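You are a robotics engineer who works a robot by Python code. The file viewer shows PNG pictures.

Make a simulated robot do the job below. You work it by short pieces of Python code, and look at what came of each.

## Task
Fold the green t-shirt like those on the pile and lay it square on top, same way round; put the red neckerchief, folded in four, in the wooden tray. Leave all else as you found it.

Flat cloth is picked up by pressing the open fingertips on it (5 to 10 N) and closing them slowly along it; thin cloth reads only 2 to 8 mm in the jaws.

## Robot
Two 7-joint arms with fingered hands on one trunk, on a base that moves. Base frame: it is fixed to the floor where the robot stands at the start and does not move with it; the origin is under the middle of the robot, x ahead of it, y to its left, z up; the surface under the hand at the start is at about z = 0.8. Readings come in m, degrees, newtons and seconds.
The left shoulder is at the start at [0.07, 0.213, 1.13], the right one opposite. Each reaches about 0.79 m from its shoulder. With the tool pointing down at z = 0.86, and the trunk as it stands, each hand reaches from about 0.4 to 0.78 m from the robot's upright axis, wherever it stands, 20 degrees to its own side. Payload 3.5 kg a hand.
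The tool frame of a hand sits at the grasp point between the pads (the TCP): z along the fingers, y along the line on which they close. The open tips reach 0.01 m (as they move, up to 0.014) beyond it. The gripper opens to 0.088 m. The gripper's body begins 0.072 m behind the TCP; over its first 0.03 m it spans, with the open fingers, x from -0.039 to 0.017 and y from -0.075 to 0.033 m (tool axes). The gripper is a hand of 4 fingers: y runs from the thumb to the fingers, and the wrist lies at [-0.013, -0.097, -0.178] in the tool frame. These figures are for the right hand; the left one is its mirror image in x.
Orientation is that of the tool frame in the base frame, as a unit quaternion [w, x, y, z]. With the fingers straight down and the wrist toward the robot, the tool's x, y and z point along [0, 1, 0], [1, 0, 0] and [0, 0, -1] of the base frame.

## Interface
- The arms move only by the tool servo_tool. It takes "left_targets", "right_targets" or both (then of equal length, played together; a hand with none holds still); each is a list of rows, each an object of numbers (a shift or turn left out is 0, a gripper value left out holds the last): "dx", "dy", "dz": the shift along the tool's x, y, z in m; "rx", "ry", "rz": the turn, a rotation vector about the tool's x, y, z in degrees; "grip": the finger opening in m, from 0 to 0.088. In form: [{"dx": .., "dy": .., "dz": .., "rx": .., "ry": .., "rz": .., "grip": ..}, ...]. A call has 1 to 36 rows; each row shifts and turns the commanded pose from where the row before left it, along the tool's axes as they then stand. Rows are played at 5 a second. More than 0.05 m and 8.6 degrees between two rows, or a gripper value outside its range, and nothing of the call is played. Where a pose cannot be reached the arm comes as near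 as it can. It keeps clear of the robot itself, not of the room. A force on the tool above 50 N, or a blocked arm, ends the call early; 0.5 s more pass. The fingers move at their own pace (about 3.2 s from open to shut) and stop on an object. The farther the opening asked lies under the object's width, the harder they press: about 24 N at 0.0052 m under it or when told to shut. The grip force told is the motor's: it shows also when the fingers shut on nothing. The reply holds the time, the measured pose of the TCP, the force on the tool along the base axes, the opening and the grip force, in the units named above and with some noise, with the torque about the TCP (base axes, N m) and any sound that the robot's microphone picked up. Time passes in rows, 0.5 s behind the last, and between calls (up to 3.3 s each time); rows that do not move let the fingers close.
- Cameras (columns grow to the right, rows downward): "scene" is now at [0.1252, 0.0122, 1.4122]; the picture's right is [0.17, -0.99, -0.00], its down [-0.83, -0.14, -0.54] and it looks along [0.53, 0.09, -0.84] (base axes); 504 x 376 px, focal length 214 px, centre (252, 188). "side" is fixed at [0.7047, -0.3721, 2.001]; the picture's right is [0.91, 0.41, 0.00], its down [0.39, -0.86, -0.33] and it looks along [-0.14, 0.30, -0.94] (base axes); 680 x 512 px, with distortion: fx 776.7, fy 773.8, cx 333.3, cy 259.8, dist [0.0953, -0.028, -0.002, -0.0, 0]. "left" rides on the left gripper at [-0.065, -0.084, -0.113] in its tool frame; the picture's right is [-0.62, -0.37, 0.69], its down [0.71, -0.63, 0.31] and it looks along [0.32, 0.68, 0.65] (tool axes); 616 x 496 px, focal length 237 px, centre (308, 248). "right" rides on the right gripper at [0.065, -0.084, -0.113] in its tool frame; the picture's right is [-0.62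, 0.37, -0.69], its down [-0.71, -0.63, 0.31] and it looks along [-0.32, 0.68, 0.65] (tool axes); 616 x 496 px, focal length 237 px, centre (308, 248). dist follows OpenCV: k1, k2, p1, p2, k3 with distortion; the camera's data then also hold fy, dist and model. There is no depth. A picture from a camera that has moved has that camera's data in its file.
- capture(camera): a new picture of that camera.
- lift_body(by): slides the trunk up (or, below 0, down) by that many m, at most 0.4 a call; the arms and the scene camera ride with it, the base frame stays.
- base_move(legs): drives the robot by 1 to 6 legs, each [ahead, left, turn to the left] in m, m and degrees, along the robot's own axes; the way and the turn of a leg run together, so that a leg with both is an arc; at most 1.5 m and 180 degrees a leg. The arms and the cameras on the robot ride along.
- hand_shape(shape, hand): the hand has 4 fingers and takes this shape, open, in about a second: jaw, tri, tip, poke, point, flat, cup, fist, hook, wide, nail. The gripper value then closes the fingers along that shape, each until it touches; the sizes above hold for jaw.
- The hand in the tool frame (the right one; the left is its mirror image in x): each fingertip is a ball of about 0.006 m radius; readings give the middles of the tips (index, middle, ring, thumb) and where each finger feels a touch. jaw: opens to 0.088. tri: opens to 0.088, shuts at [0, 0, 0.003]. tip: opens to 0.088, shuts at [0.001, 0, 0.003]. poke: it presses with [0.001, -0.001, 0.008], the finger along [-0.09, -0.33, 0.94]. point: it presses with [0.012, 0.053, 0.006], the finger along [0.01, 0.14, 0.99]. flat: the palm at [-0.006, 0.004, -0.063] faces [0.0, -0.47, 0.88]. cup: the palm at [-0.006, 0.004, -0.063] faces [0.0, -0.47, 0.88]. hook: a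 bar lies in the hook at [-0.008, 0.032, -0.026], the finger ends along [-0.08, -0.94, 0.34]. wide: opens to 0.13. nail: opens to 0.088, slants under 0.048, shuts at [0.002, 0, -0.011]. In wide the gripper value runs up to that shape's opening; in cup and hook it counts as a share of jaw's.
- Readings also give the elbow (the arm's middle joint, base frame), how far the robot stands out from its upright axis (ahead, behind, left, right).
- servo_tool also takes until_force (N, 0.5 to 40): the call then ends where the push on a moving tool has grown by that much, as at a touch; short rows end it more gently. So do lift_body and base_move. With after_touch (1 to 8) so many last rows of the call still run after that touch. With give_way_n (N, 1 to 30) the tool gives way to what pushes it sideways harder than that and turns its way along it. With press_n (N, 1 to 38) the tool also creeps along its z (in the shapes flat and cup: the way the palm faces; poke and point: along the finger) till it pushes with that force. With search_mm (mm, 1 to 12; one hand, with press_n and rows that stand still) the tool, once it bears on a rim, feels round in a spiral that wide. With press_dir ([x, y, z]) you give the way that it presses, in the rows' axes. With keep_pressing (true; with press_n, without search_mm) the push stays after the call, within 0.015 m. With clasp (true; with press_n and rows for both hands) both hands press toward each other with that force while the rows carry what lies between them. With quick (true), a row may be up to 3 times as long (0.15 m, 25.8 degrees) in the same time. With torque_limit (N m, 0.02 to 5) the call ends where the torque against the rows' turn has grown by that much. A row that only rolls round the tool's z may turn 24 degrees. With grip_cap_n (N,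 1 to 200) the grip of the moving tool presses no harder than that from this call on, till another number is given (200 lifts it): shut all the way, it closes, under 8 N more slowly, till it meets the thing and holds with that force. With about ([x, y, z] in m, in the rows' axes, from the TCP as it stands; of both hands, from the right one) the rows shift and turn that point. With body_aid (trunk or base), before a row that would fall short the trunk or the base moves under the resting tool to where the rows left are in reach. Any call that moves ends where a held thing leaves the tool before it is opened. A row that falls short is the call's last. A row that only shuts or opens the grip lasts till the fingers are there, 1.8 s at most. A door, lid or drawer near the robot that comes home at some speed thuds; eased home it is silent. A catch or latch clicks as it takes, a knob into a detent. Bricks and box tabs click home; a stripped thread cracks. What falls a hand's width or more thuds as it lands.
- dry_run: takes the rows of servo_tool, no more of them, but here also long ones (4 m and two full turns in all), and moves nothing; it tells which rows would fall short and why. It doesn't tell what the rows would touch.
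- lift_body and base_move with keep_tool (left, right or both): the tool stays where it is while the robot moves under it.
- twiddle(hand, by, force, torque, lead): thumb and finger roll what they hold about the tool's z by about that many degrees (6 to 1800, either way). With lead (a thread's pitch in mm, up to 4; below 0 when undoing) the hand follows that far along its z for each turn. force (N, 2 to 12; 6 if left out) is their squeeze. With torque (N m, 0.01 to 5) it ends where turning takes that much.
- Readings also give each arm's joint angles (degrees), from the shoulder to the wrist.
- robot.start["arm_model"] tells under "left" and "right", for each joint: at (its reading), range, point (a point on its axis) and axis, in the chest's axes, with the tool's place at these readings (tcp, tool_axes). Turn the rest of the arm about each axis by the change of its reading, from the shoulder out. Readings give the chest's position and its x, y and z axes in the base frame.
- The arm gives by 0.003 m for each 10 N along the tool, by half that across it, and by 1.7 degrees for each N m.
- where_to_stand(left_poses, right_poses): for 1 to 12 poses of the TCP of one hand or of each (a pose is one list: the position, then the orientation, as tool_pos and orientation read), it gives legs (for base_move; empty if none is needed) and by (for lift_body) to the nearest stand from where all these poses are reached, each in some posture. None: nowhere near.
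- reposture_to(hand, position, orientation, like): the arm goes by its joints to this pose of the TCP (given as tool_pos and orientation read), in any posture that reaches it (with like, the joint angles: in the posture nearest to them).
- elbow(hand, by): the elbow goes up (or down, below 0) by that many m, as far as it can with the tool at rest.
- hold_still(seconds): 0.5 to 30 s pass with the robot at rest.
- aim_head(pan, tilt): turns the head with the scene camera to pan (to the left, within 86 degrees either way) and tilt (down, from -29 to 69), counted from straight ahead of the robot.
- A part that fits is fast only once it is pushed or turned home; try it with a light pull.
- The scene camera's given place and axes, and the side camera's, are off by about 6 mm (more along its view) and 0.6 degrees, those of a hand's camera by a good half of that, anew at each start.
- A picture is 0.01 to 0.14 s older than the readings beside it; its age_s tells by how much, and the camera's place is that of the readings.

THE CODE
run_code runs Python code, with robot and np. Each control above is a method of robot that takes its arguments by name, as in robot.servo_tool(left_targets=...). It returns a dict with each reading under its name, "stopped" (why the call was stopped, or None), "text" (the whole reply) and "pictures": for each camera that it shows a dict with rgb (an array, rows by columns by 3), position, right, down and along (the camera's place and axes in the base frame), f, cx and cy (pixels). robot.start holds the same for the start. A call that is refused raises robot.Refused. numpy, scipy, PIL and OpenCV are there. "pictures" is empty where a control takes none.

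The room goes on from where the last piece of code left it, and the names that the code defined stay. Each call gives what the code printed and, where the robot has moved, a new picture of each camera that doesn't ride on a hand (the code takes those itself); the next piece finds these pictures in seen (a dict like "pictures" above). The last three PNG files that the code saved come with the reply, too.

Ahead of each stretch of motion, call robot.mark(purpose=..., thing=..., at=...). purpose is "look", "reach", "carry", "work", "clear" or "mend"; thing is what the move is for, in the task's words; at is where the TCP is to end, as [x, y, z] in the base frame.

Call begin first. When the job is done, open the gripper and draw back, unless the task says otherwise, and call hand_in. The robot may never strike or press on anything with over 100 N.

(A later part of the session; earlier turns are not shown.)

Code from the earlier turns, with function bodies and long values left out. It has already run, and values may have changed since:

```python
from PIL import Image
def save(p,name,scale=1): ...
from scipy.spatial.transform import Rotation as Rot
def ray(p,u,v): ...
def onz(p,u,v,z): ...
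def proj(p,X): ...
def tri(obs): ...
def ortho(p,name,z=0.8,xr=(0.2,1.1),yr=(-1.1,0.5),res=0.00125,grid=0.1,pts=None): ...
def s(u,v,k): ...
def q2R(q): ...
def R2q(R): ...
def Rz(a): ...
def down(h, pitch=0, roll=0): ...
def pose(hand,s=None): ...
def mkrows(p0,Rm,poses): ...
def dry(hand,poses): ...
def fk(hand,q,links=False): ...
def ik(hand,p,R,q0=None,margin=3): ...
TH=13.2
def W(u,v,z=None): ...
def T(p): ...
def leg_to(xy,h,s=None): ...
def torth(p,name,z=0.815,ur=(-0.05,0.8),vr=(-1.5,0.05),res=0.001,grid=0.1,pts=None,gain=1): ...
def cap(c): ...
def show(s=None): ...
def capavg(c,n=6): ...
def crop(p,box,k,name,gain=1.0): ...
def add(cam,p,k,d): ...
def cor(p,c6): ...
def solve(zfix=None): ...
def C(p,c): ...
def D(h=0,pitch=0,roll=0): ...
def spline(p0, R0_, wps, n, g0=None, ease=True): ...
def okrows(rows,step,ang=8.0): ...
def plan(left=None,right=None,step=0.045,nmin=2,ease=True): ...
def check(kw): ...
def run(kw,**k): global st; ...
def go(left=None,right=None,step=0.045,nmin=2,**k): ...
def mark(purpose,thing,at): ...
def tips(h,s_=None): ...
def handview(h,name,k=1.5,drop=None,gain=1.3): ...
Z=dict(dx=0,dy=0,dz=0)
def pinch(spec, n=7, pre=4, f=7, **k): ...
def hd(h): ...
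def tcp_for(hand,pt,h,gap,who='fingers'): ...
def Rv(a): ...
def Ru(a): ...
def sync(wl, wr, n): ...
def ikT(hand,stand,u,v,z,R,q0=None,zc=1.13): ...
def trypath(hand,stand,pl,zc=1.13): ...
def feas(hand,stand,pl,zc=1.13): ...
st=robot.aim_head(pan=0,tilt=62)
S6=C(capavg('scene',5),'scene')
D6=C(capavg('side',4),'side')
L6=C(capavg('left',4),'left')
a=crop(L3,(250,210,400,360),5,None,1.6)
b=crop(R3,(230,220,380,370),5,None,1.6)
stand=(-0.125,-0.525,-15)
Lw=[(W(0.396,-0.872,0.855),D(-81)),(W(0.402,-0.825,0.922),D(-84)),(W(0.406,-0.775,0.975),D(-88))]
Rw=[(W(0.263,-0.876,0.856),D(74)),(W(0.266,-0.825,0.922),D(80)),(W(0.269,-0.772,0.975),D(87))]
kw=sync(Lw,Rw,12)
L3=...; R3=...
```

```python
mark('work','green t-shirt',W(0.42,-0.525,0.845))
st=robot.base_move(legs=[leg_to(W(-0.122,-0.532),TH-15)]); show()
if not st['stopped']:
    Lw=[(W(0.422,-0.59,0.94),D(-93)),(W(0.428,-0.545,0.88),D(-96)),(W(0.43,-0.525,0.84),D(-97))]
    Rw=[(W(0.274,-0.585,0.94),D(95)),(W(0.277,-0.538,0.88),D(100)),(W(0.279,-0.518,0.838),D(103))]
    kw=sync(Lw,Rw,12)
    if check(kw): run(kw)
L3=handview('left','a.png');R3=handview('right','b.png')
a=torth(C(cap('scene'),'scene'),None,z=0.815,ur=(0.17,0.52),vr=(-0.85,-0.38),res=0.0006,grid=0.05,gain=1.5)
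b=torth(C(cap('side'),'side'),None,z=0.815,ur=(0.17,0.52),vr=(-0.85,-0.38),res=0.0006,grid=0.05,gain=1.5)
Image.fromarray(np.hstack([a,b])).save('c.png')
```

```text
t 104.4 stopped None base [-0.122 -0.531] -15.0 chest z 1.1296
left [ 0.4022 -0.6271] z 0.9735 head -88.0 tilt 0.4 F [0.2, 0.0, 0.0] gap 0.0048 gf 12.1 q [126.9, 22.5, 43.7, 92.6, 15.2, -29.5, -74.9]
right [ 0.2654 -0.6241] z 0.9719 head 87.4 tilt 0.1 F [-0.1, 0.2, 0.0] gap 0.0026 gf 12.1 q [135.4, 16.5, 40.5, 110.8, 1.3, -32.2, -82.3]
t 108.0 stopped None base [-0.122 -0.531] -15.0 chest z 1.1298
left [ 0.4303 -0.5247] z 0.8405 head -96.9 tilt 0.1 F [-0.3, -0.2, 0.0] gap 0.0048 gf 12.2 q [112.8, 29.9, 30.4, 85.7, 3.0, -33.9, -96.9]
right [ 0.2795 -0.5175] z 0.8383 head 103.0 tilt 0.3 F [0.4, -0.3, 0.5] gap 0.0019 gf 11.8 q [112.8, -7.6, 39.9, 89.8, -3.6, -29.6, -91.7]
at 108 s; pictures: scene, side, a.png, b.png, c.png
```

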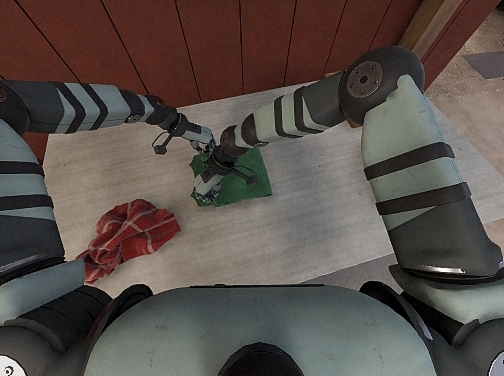

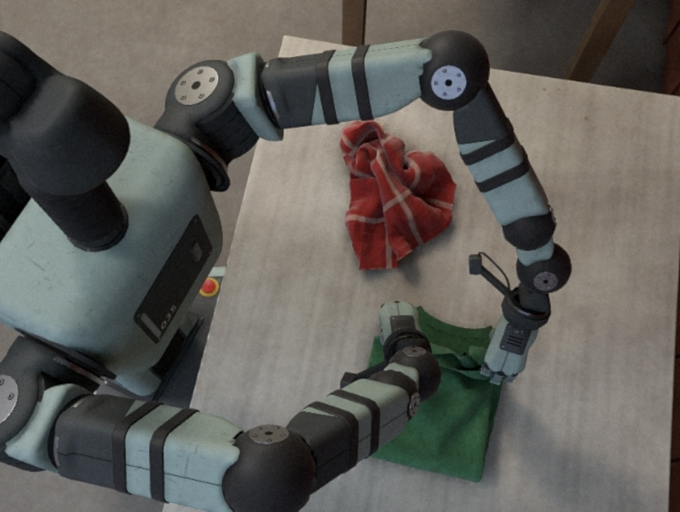

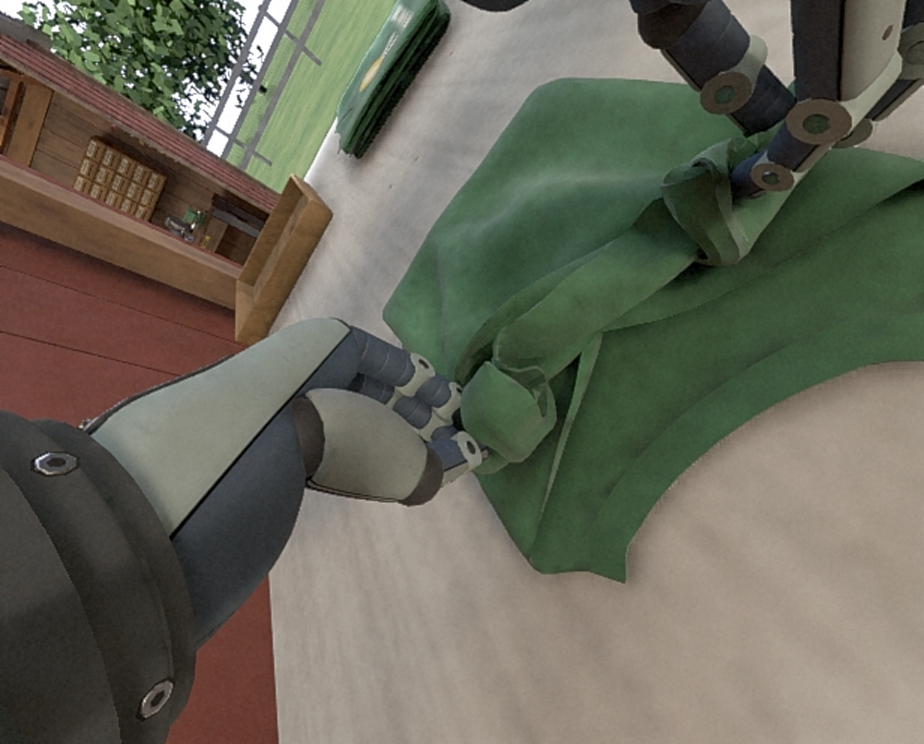

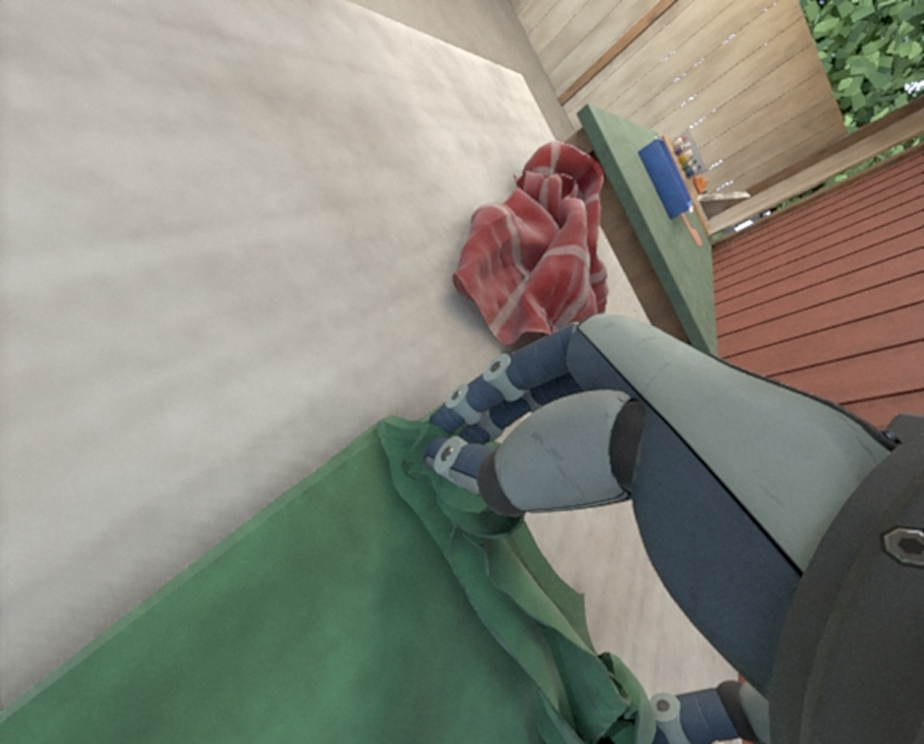

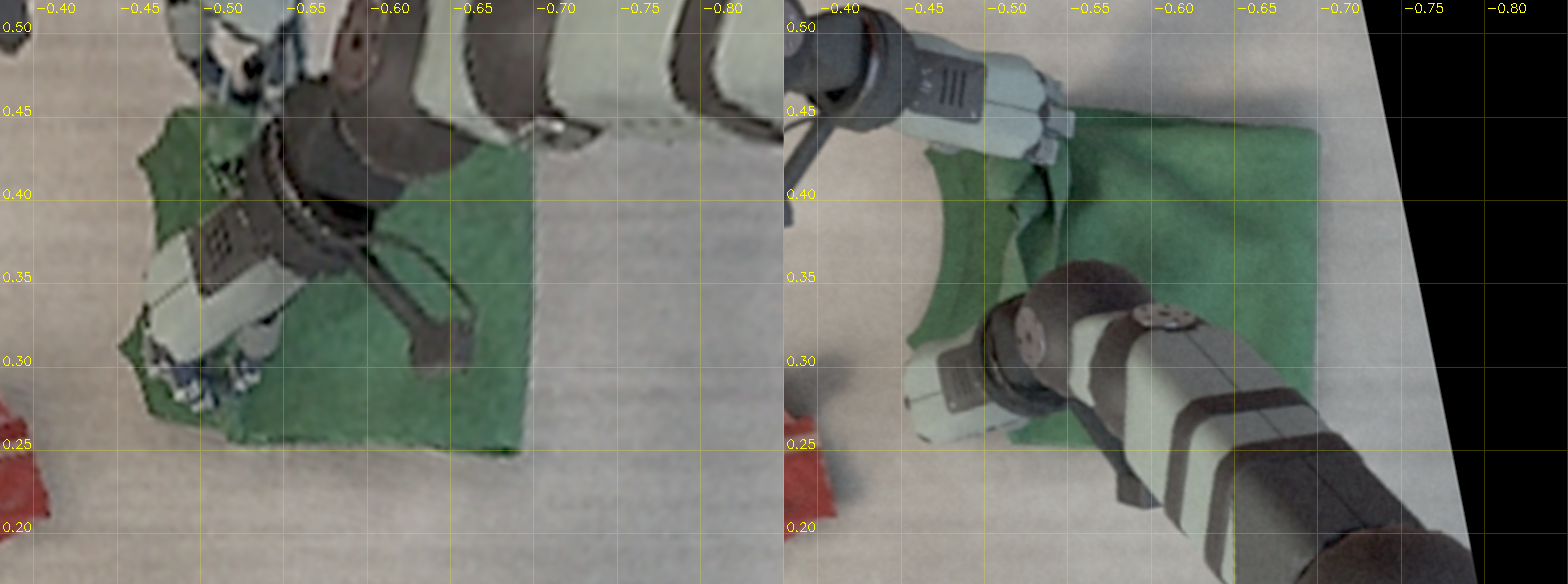

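```python
Lw=[(W(0.431,-0.516,0.834),D(-95,-2),0.024),(W(0.432,-0.495,0.828),D(-93,-5),0.028),(W(0.433,-0.468,0.826),D(-93,-6),0.03),(W(0.436,-0.462,0.86),D(-93,-3),0.034),(W(0.47,-0.50,0.93),D(-88),0.04)]
Rw=[(W(0.279,-0.51,0.833),D(101,2),0.024),(W(0.281,-0.49,0.829),D(97,6),0.028),(W(0.283,-0.462,0.828),D(95,8),0.03),(W(0.28,-0.465,0.865),D(90,6),0.034),(W(0.25,-0.62,0.94),D(50),0.04),(W(0.25,-0.76,0.94),D(5),0.04)]
Lw.append((W(0.47,-0.58,0.94),D(-88),0.04))
kw=sync(Lw,Rw,30)
for h in ('left','right'): kw[h+'_targets']=[dict(Z,grip=0.018),dict(Z,grip=0.018)]+kw[h+'_targets']
if check(kw):
    mark('clear','green t-shirt',Lw[-1][0]); run(kw)
    L3=handview('left','a.png');R3=handview('right','b.png')
    a=torth(C(capavg('scene',3),'scene'),None,z=0.815,ur=(0.17,0.52),vr=(-0.85,-0.38),res=0.0006,grid=0.05,gain=1.5)
    b=torth(C(capavg('side',3),'side'),None,z=0.815,ur=(0.17,0.52),vr=(-0.85,-0.38),res=0.0006,grid=0.05,gain=1.5)
    Image.fromarray(np.hstack([a,b])).save('c.png')
```

```text
t 116.2 stopped None base [-0.122 -0.531] -15.0 chest z 1.1297
left [ 0.4701 -0.5808] z 0.9397 head -88.1 tilt 0.1 F [0.0, 0.0, -0.1] gap 0.0374 gf 0.1 q [119.6, 23.2, 37.0, 77.6, 9.3, -38.8, -82.1]
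right [ 0.249  -0.7613] z 0.9392 head 5.0 tilt 0.5 F [0.2, -0.2, 0.1] gap 0.0396 gf 0.1 q [145.4, 27.8, 33.5, 138.3, 30.7, 18.4, -16.9]
at 116 s; pictures: scene, side, a.png, b.png, c.png
```

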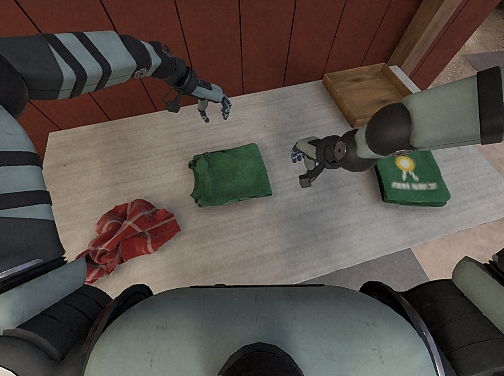

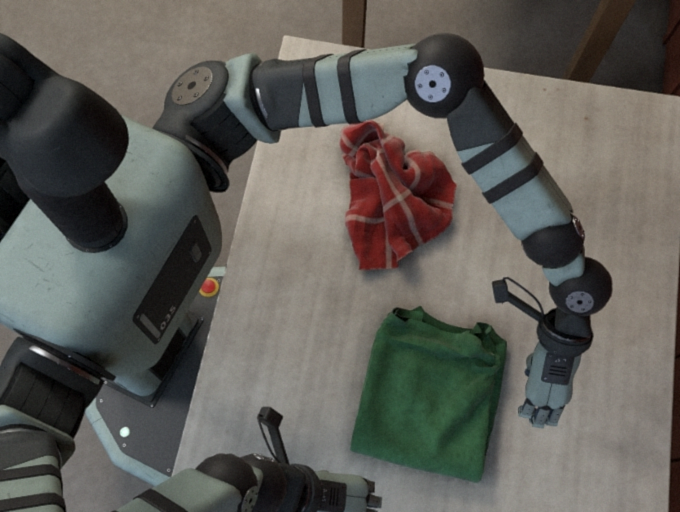

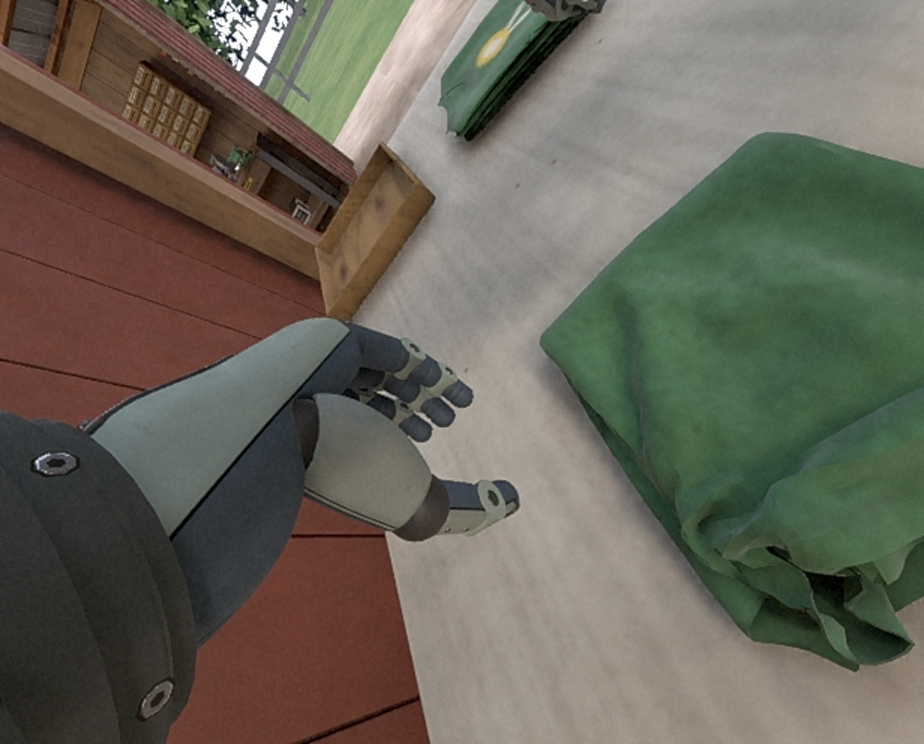

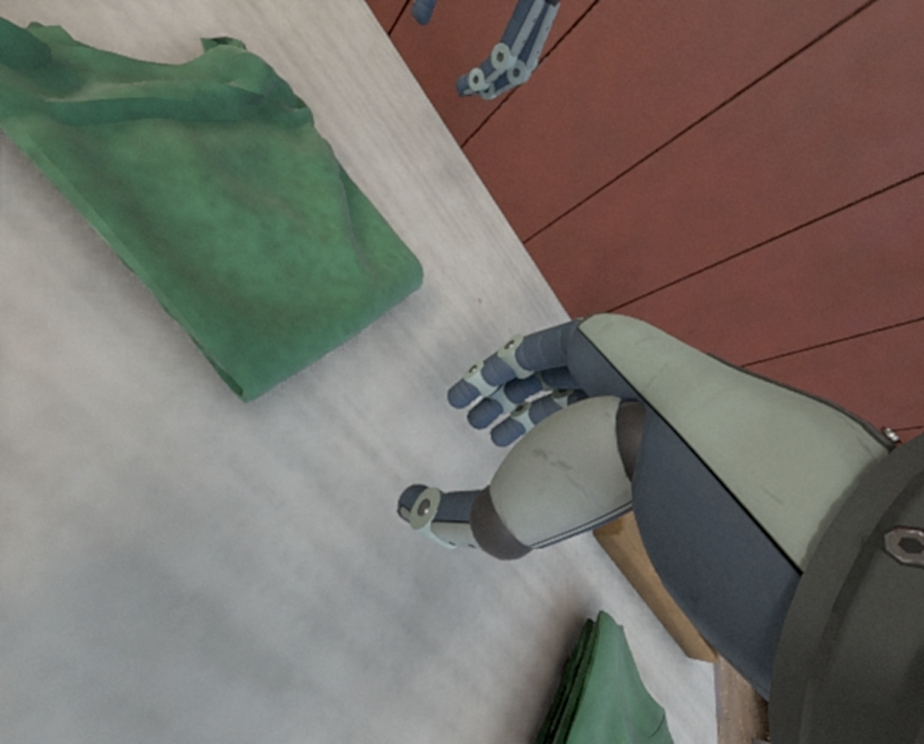

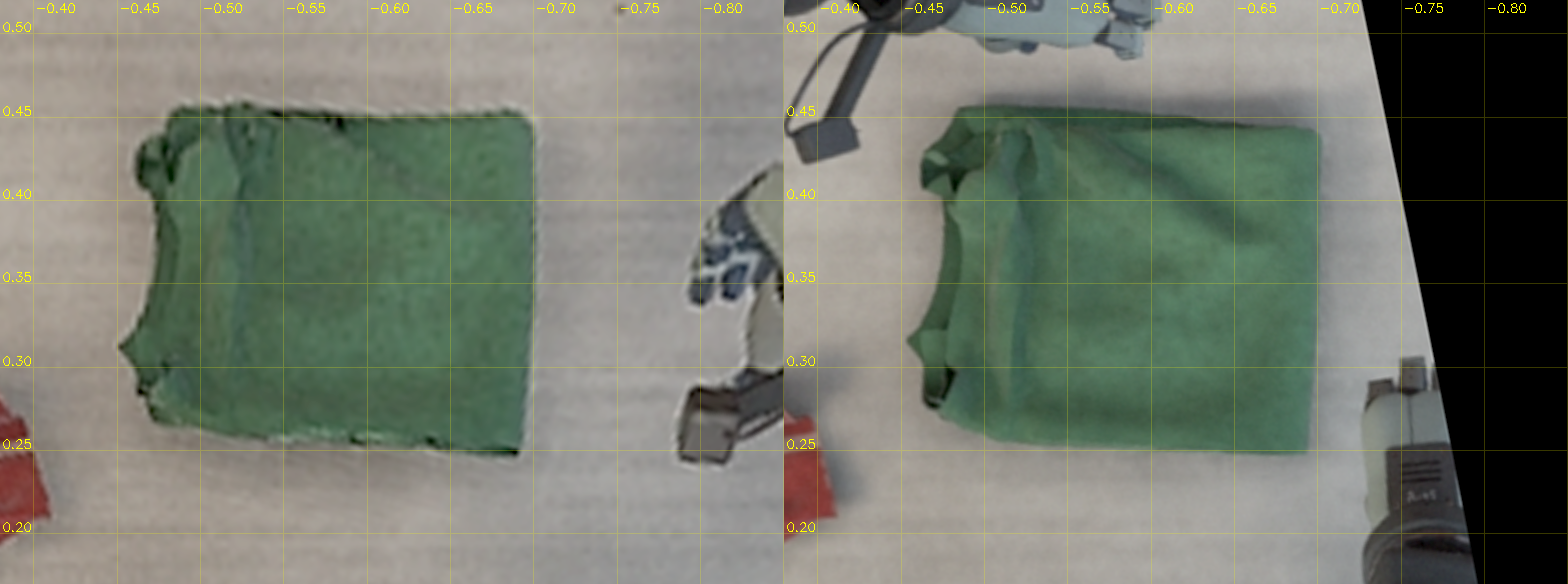

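```python
def edge_v(u): return -0.691-(u-0.249)*0.046
hl,hr,g=-102,-70,0.036
ql=np.array([0.422,edge_v(0.422)])-0.013*hd(hl); qr=np.array([0.281,edge_v(0.281)])-0.012*hd(hr); print(ql,qr)
Lw=[(W(*ql,0.89),D(hl,-6),g),(W(*ql,0.845),D(hl,-6),g)]; Rw=[(W(*qr,0.89),D(hr,-6),g),(W(*qr,0.845),D(hr,-6),g)]
for h,w in (('left',Lw),('right',Rw)):
    p,R=w[-1][:2]; c=p+R@np.array([0.065 if h=='right' else -0.065,-0.084,-0.113]); print(h,'camera',np.round(T(c),3),c[2])
kw=plan(Lw,Rw)
if check(kw):
    mark('reach','green t-shirt',W(*qr,0.813)); run(kw)
    L3=handview('left','a.png',drop=0.806);R3=handview('right','b.png',drop=0.806)
    a=torth(L3,None,z=0.812,ur=(0.22,0.5),vr=(-0.78,-0.6),res=0.0004,grid=0.02,gain=1.5,pts=[T(t) for t in tips('left')])
    b=torth(R3,None,z=0.812,ur=(0.22,0.5),vr=(-0.78,-0.6),res=0.0004,grid=0.02,gain=1.5,pts=[T(t) for t in tips('right')])
    Image.fromarray(np.hstack([a,b])).save('c.png')
```

```text
[ 0.42470285 -0.68624208] [ 0.27689576 -0.68119569]
left camera [ 0.376 -0.603] 0.9661613650910977
right camera [ 0.313 -0.592] 0.9661613650910977
t 119.6 stopped None base [-0.122 -0.531] -15.0 chest z 1.1292
left [ 0.4243 -0.6858] z 0.845 head -102.2 tilt 5.8 F [0.2, -0.2, -0.3] gap 0.0348 gf 0.0 q [105.4, 2.8, 38.2, 63.6, 8.8, -39.0, -86.1]
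right [ 0.2771 -0.6809] z 0.8449 head -70.2 tilt 5.8 F [0.3, 0.3, 0.3] gap 0.0366 gf 0.0 q [121.2, -16.3, 48.0, 104.8, 66.2, -11.8, 75.4]
at 120 s; pictures: scene, side, a.png, b.png, c.png
```

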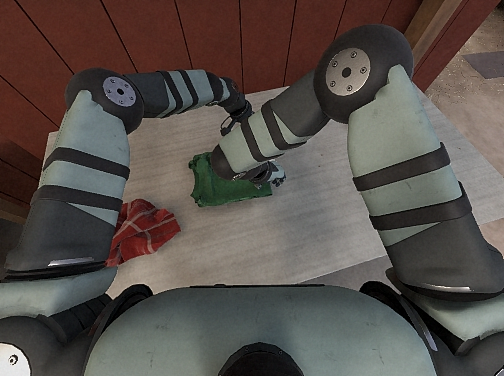

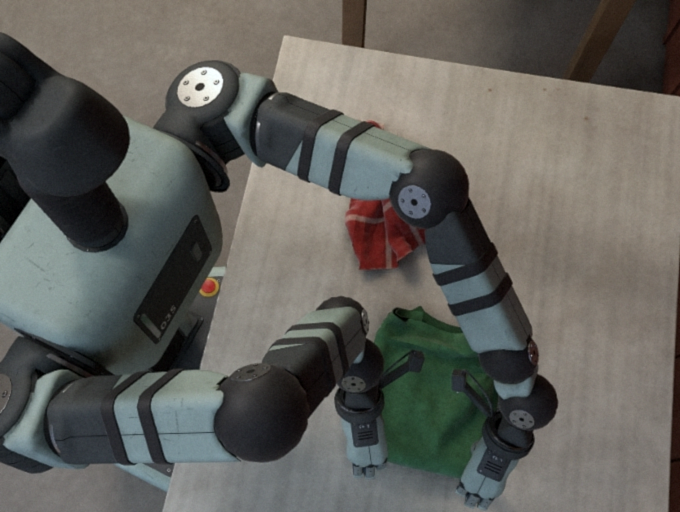

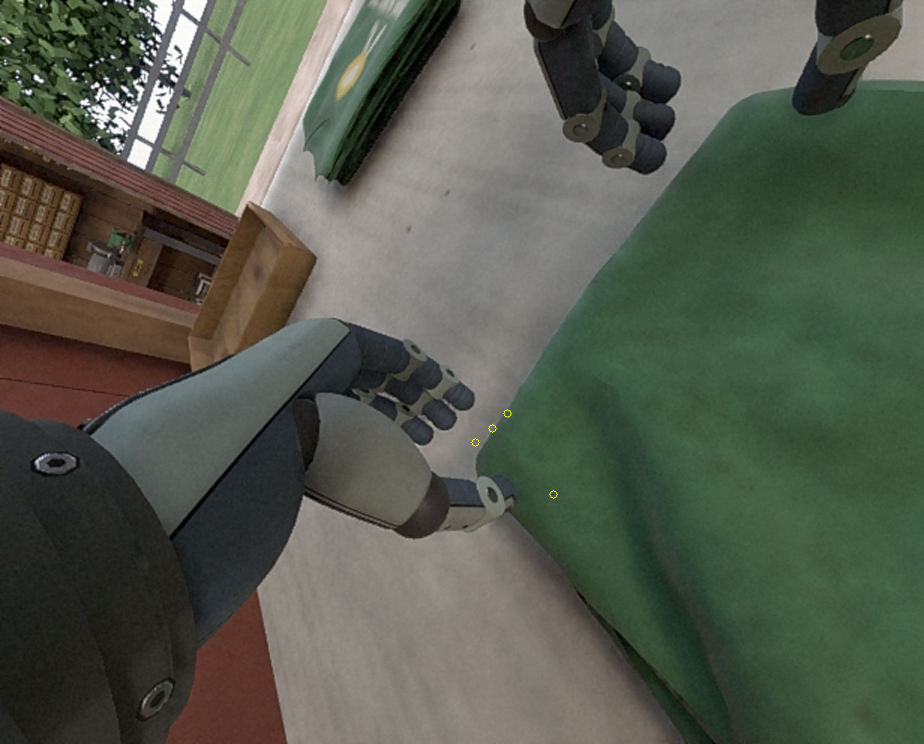

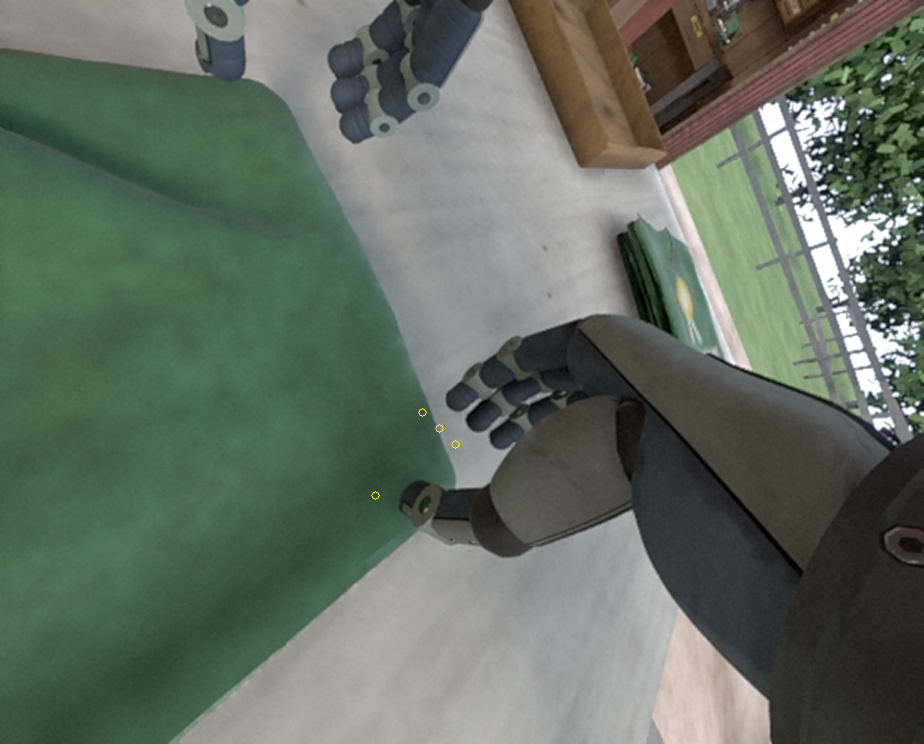

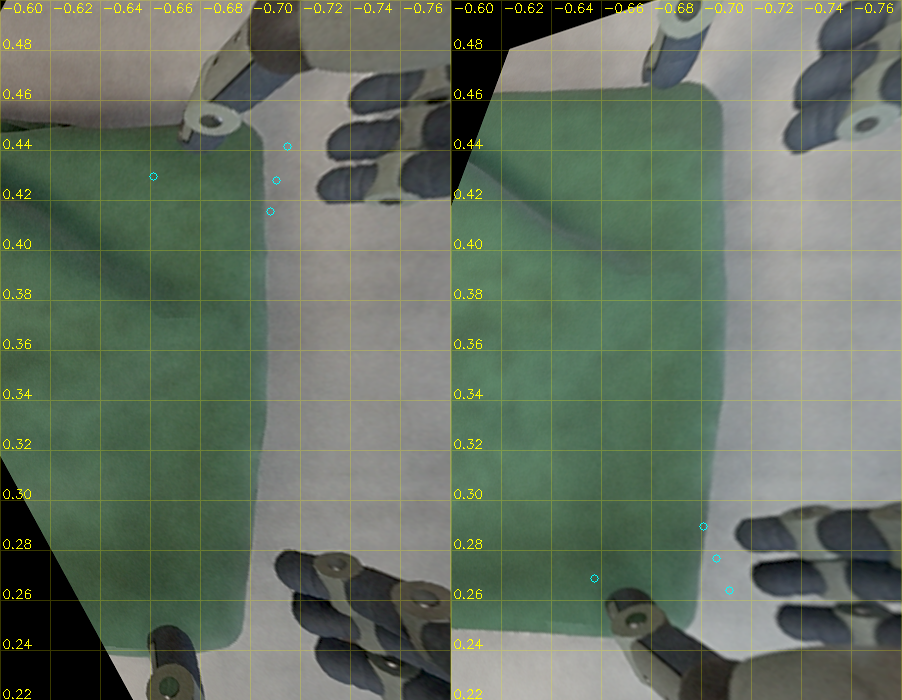

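```python
mark('reach','green t-shirt',W(0.277,-0.676,0.813))
go(left=[(W(0.423,-0.692,0.836),D(hl,-6)),(W(0.423,-0.692,0.819),D(hl,-6))],right=[(W(0.278,-0.688,0.836),D(hr,-6)),(W(0.278,-0.688,0.821),D(hr,-6))],step=0.01)
pinch({'left':(0.036,0.8),'right':(0.036,0.8)},n=7,pre=5,f=4.0,grip_cap_n=12)
print(st['left_fingertips'],st['right_fingertips'])
L3=handview('left','a.png');R3=handview('right','b.png')
a=crop(L3,(250,210,400,360),5,None,1.6);b=crop(R3,(230,220,380,370),5,None,1.6)
Image.fromarray(np.hstack([a,b])).save('c.png')
```

```text
t 120.8 stopped None base [-0.122 -0.531] -15.0 chest z 1.1292
left [ 0.4239 -0.692 ] z 0.8192 head -101.7 tilt 5.8 F [0.1, -0.1, -0.2] gap 0.0348 gf 0.1 q [101.6, 1.1, 37.5, 60.4, 7.9, -37.9, -86.1]
right [ 0.2783 -0.688 ] z 0.8206 head -70.2 tilt 5.8 F [0.3, -0.1, 0.1] gap 0.0366 gf 0.1 q [117.6, -16.9, 45.0, 103.5, 64.7, -8.8, 75.7]
t 124.1 stopped None base [-0.122 -0.531] -15.0 chest z 1.1294
left [ 0.426  -0.6773] z 0.8124 head -101.7 tilt 5.8 F [-1.6, 0.2, 4.8] gap 0.0 gf 12.0 q [101.4, 2.9, 36.4, 61.8, 6.8, -37.4, -87.1]
right [ 0.2738 -0.6745] z 0.8176 head -70.3 tilt 5.7 F [1.9, -0.6, 4.0] gap 0.0 gf 12.1 q [117.0, -18.9, 45.9, 102.6, 65.5, -9.5, 77.2]
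[[-0.0053, 0.0051, 0.0039], [0.0083, 0.0043, 0.0038], [0.0227, -0.0006, 0.0002], [-0.0011, -0.0115, 0.0029]] [[0.0045, 0.0067, 0.0045], [-0.0089, 0.0042, 0.0044], [-0.0246, -0.0009, 0.0006], [0.0013, -0.0135, 0.0038]]
at 125 s; pictures: scene, side, a.png, b.png, c.png
```

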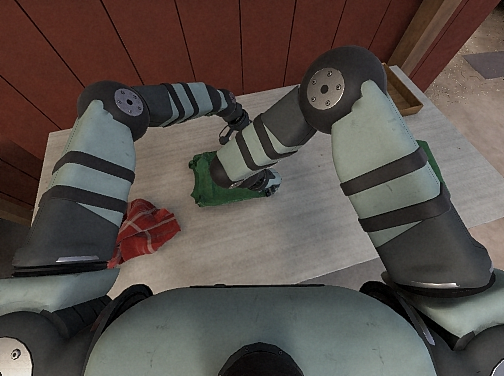

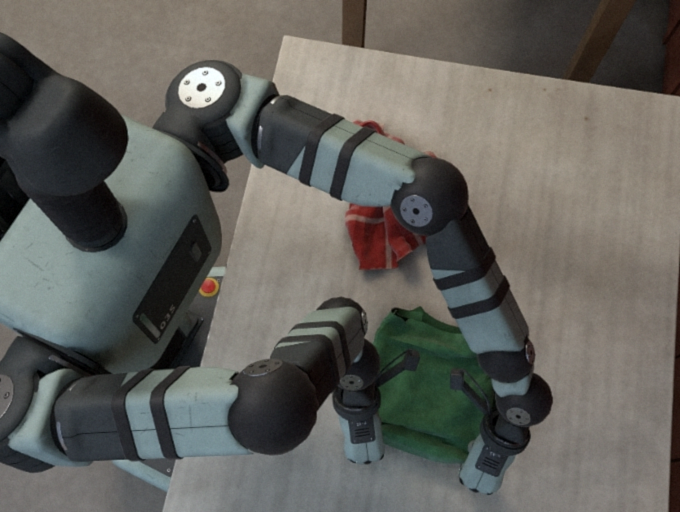

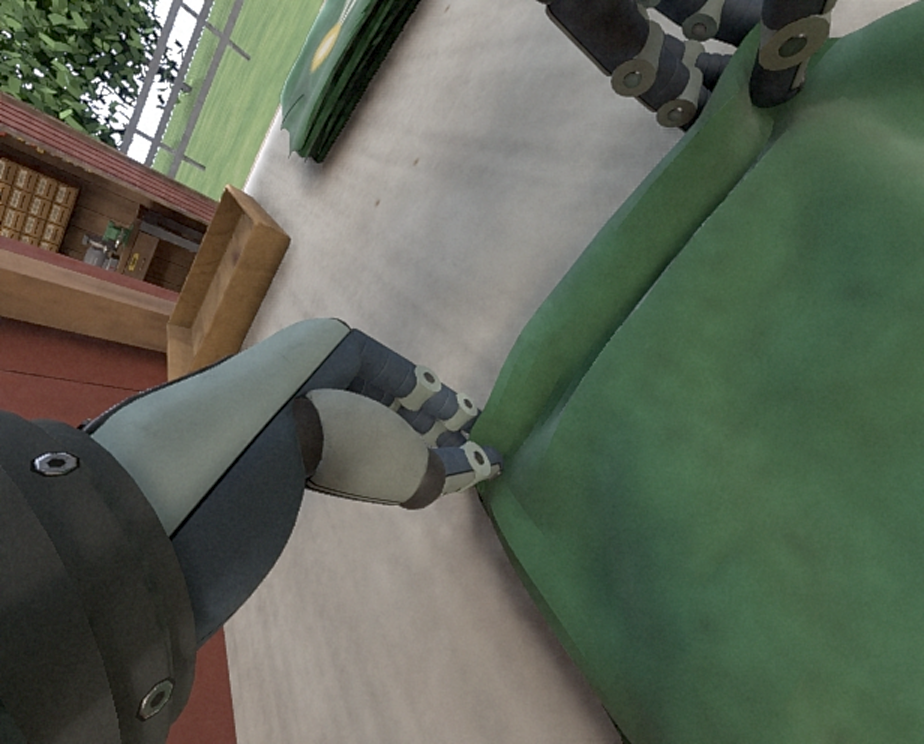

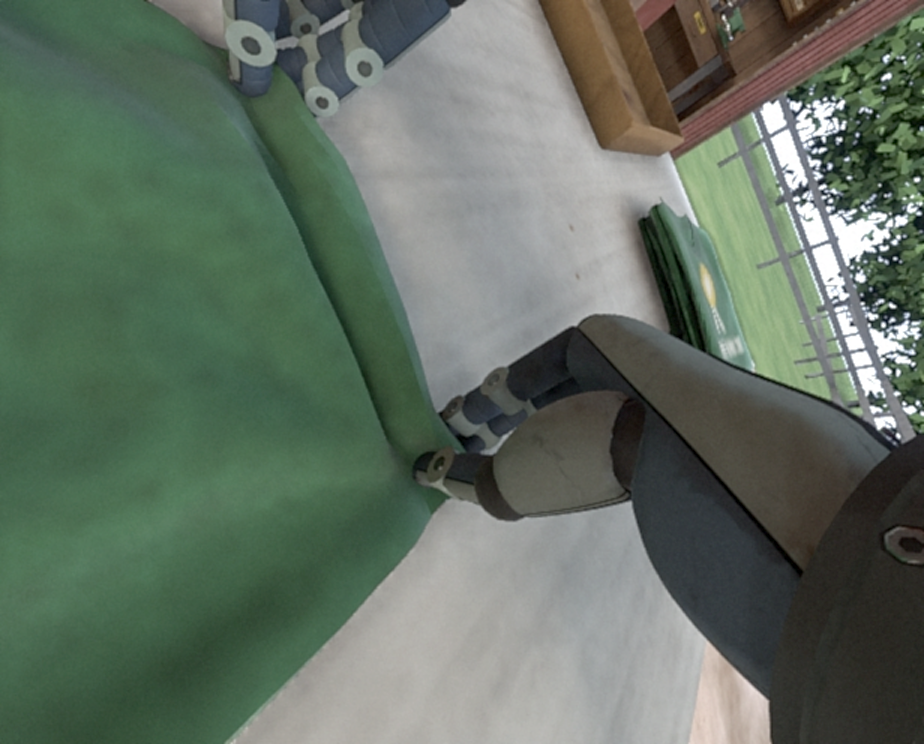

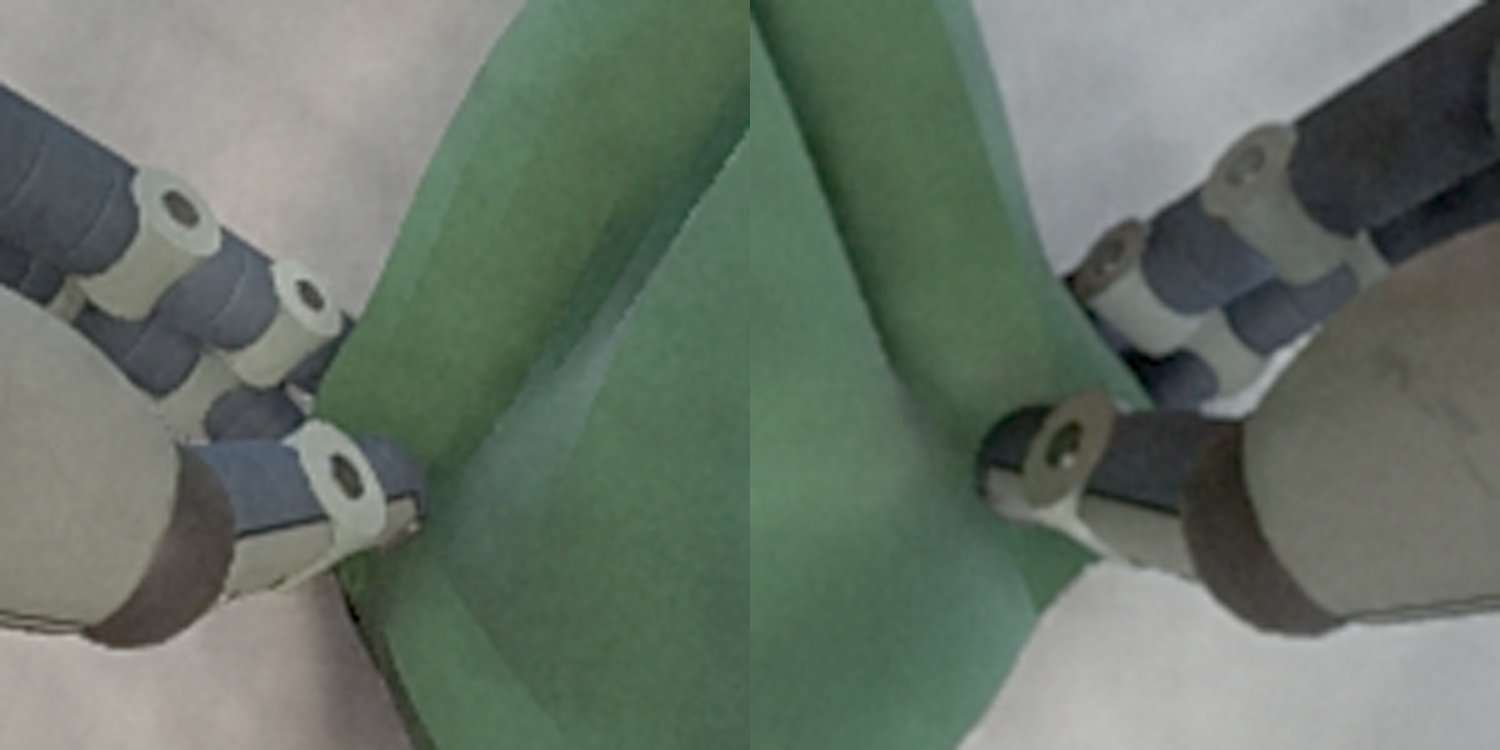

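```python
pL,RL=pose('left'); pR,RR=pose('right')
cen0=(pL+pR)/2; offL=pL-cen0; offR=pR-cen0; offL[2]=-0.0015; offR[2]=0.0015
print(np.round(T(cen0),4),'pair heading',np.degrees(np.arctan2(*(T(pL)-T(pR))[::-1])),np.linalg.norm(pL-pR))
def pair(u,v,z,psi,pitch=0,toe=0):
    c=W(u,v,z); Q=Rz(psi)
    # pitch: lean about the line between the hands, fingers toward the print's side
    ax=Q@(offL-offR); ax[2]=0; ax/=np.linalg.norm(ax); Pm=Rot.from_rotvec(-np.radians(pitch)*ax).as_matrix()
    return (c+Q@offL,Pm@D(hl+psi+toe)),(c+Q@offR,Pm@D(hr+psi-toe))
def pairpath(lst,n):
    ps=[pair(*a) for a in lst]; return sync([p[0] for p in ps],[p[1] for p in ps],n)
full=[(0.351,-0.678,0.87,0),(0.355,-0.68,0.95,0),(0.37,-0.685,1.03,5),(0.42,-0.69,1.085,30),(0.47,-0.695,1.09,55),(0.51,-0.70,1.09,76)]
check(pairpath(full,32))
kw=pairpath(full[:2],10)
if check(kw):
    mark('carry','green t-shirt',W(0.125,-1.10,0.87)); run(kw)
    print(st['left_fingertips'],st['right_fingertips'])
    L3=handview('left','a.png');R3=handview('right','b.png')
```

```text
[ 0.3499 -0.6759] pair heading -1.0263774813802318 0.15231181832018162
t 127.5 stopped None base [-0.122 -0.531] -15.0 chest z 1.1288
left [ 0.4315 -0.6814] z 0.947 head -102.1 tilt 0.2 F [-1.5, -0.3, -0.6] gap 0.0 gf 11.7 q [115.9, 8.7, 41.1, 67.9, 6.1, -46.1, -81.5]
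right [ 0.279 -0.679] z 0.9506 head -70.0 tilt 0.4 F [2.1, 0.1, -0.1] gap 0.0 gf 12.0 q [136.4, -15.3, 56.3, 105.9, 74.2, -24.1, 68.8]
[[-0.0035, 0.005, 0.0044], [0.0112, 0.0008, 0.0046], [0.0227, -0.0006, 0.0002], [0.0001, -0.0087, 0.0032]] [[0.0063, 0.0039, 0.0039], [-0.0089, 0.0026, 0.004], [-0.0246, -0.0009, 0.0006], [0.0005, -0.0112, 0.0036]]
at 128 s; pictures: scene, side, a.png, b.png
```

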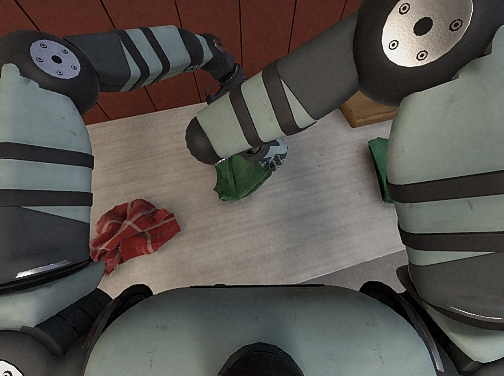

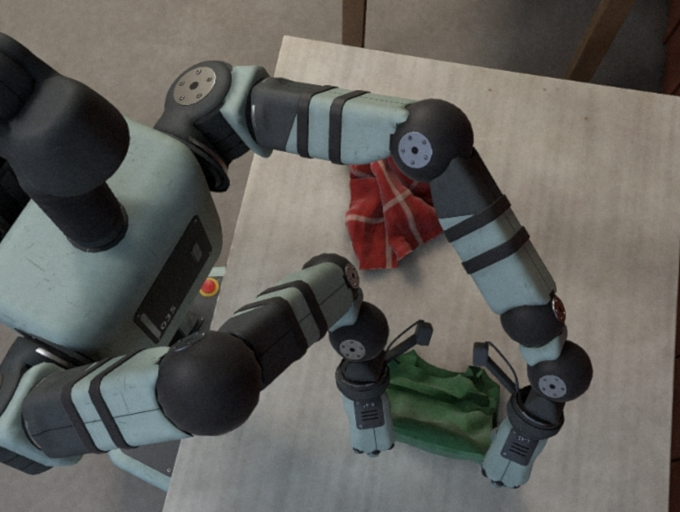

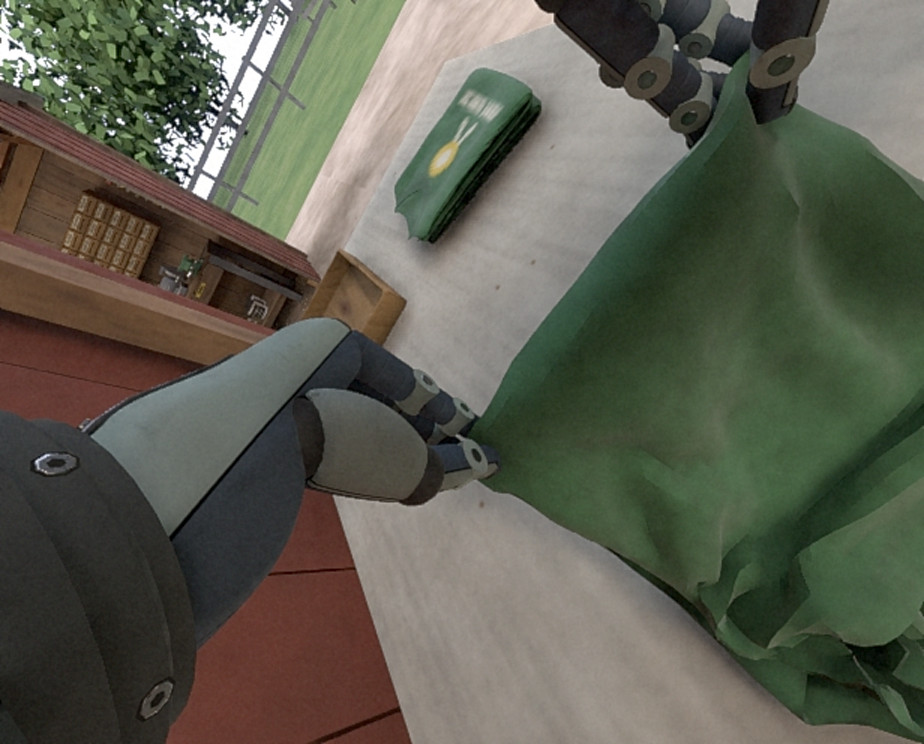

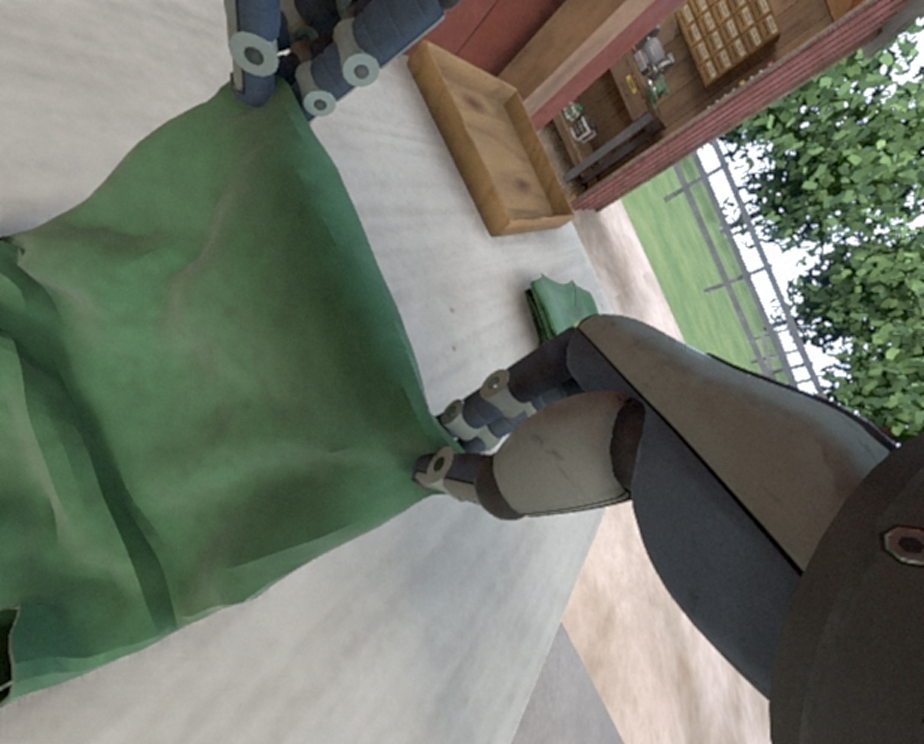

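```python
e=(offL-offR); e[2]=0; e/=np.linalg.norm(e); offL=offL-0.002*e; offR=offR+0.002*e
kw=pairpath([(0.37,-0.685,1.035,4),(0.41,-0.69,1.095,24),(0.465,-0.695,1.105,52),(0.505,-0.70,1.105,76)],26)
if check(kw):
    run(kw); print(st['left_fingertips'],st['right_fingertips'])
    L3=handview('left','a.png');R3=handview('right','b.png'); save(cap('scene'),'c.png',2.5)
```

```text
t 133.5 stopped None base [-0.122 -0.531] -15.0 chest z 1.1295
left [ 0.5245 -0.6289] z 1.1039 head -26.3 tilt 0.1 F [0.1, 0.0, -0.5] gap 0.0 gf 11.9 q [133.9, 4.7, 43.7, 63.3, 43.3, -28.2, -31.0]
right [ 0.4855 -0.7712] z 1.1063 head 6.4 tilt 0.1 F [0.0, 0.0, -0.1] gap 0.0 gf 11.9 q [136.2, 5.2, 35.7, 65.2, 28.3, -34.1, -31.9]
[[-0.0035, 0.005, 0.0044], [0.0112, 0.0008, 0.0046], [0.0227, -0.0006, 0.0002], [0.0, -0.0086, 0.0026]] [[0.0063, 0.0039, 0.0039], [-0.0097, 0.0012, 0.0042], [-0.0246, -0.0009, 0.0006], [0.0037, -0.0117, 0.0043]]
at 134 s; pictures: scene, side, a.png, b.png, c.png
```

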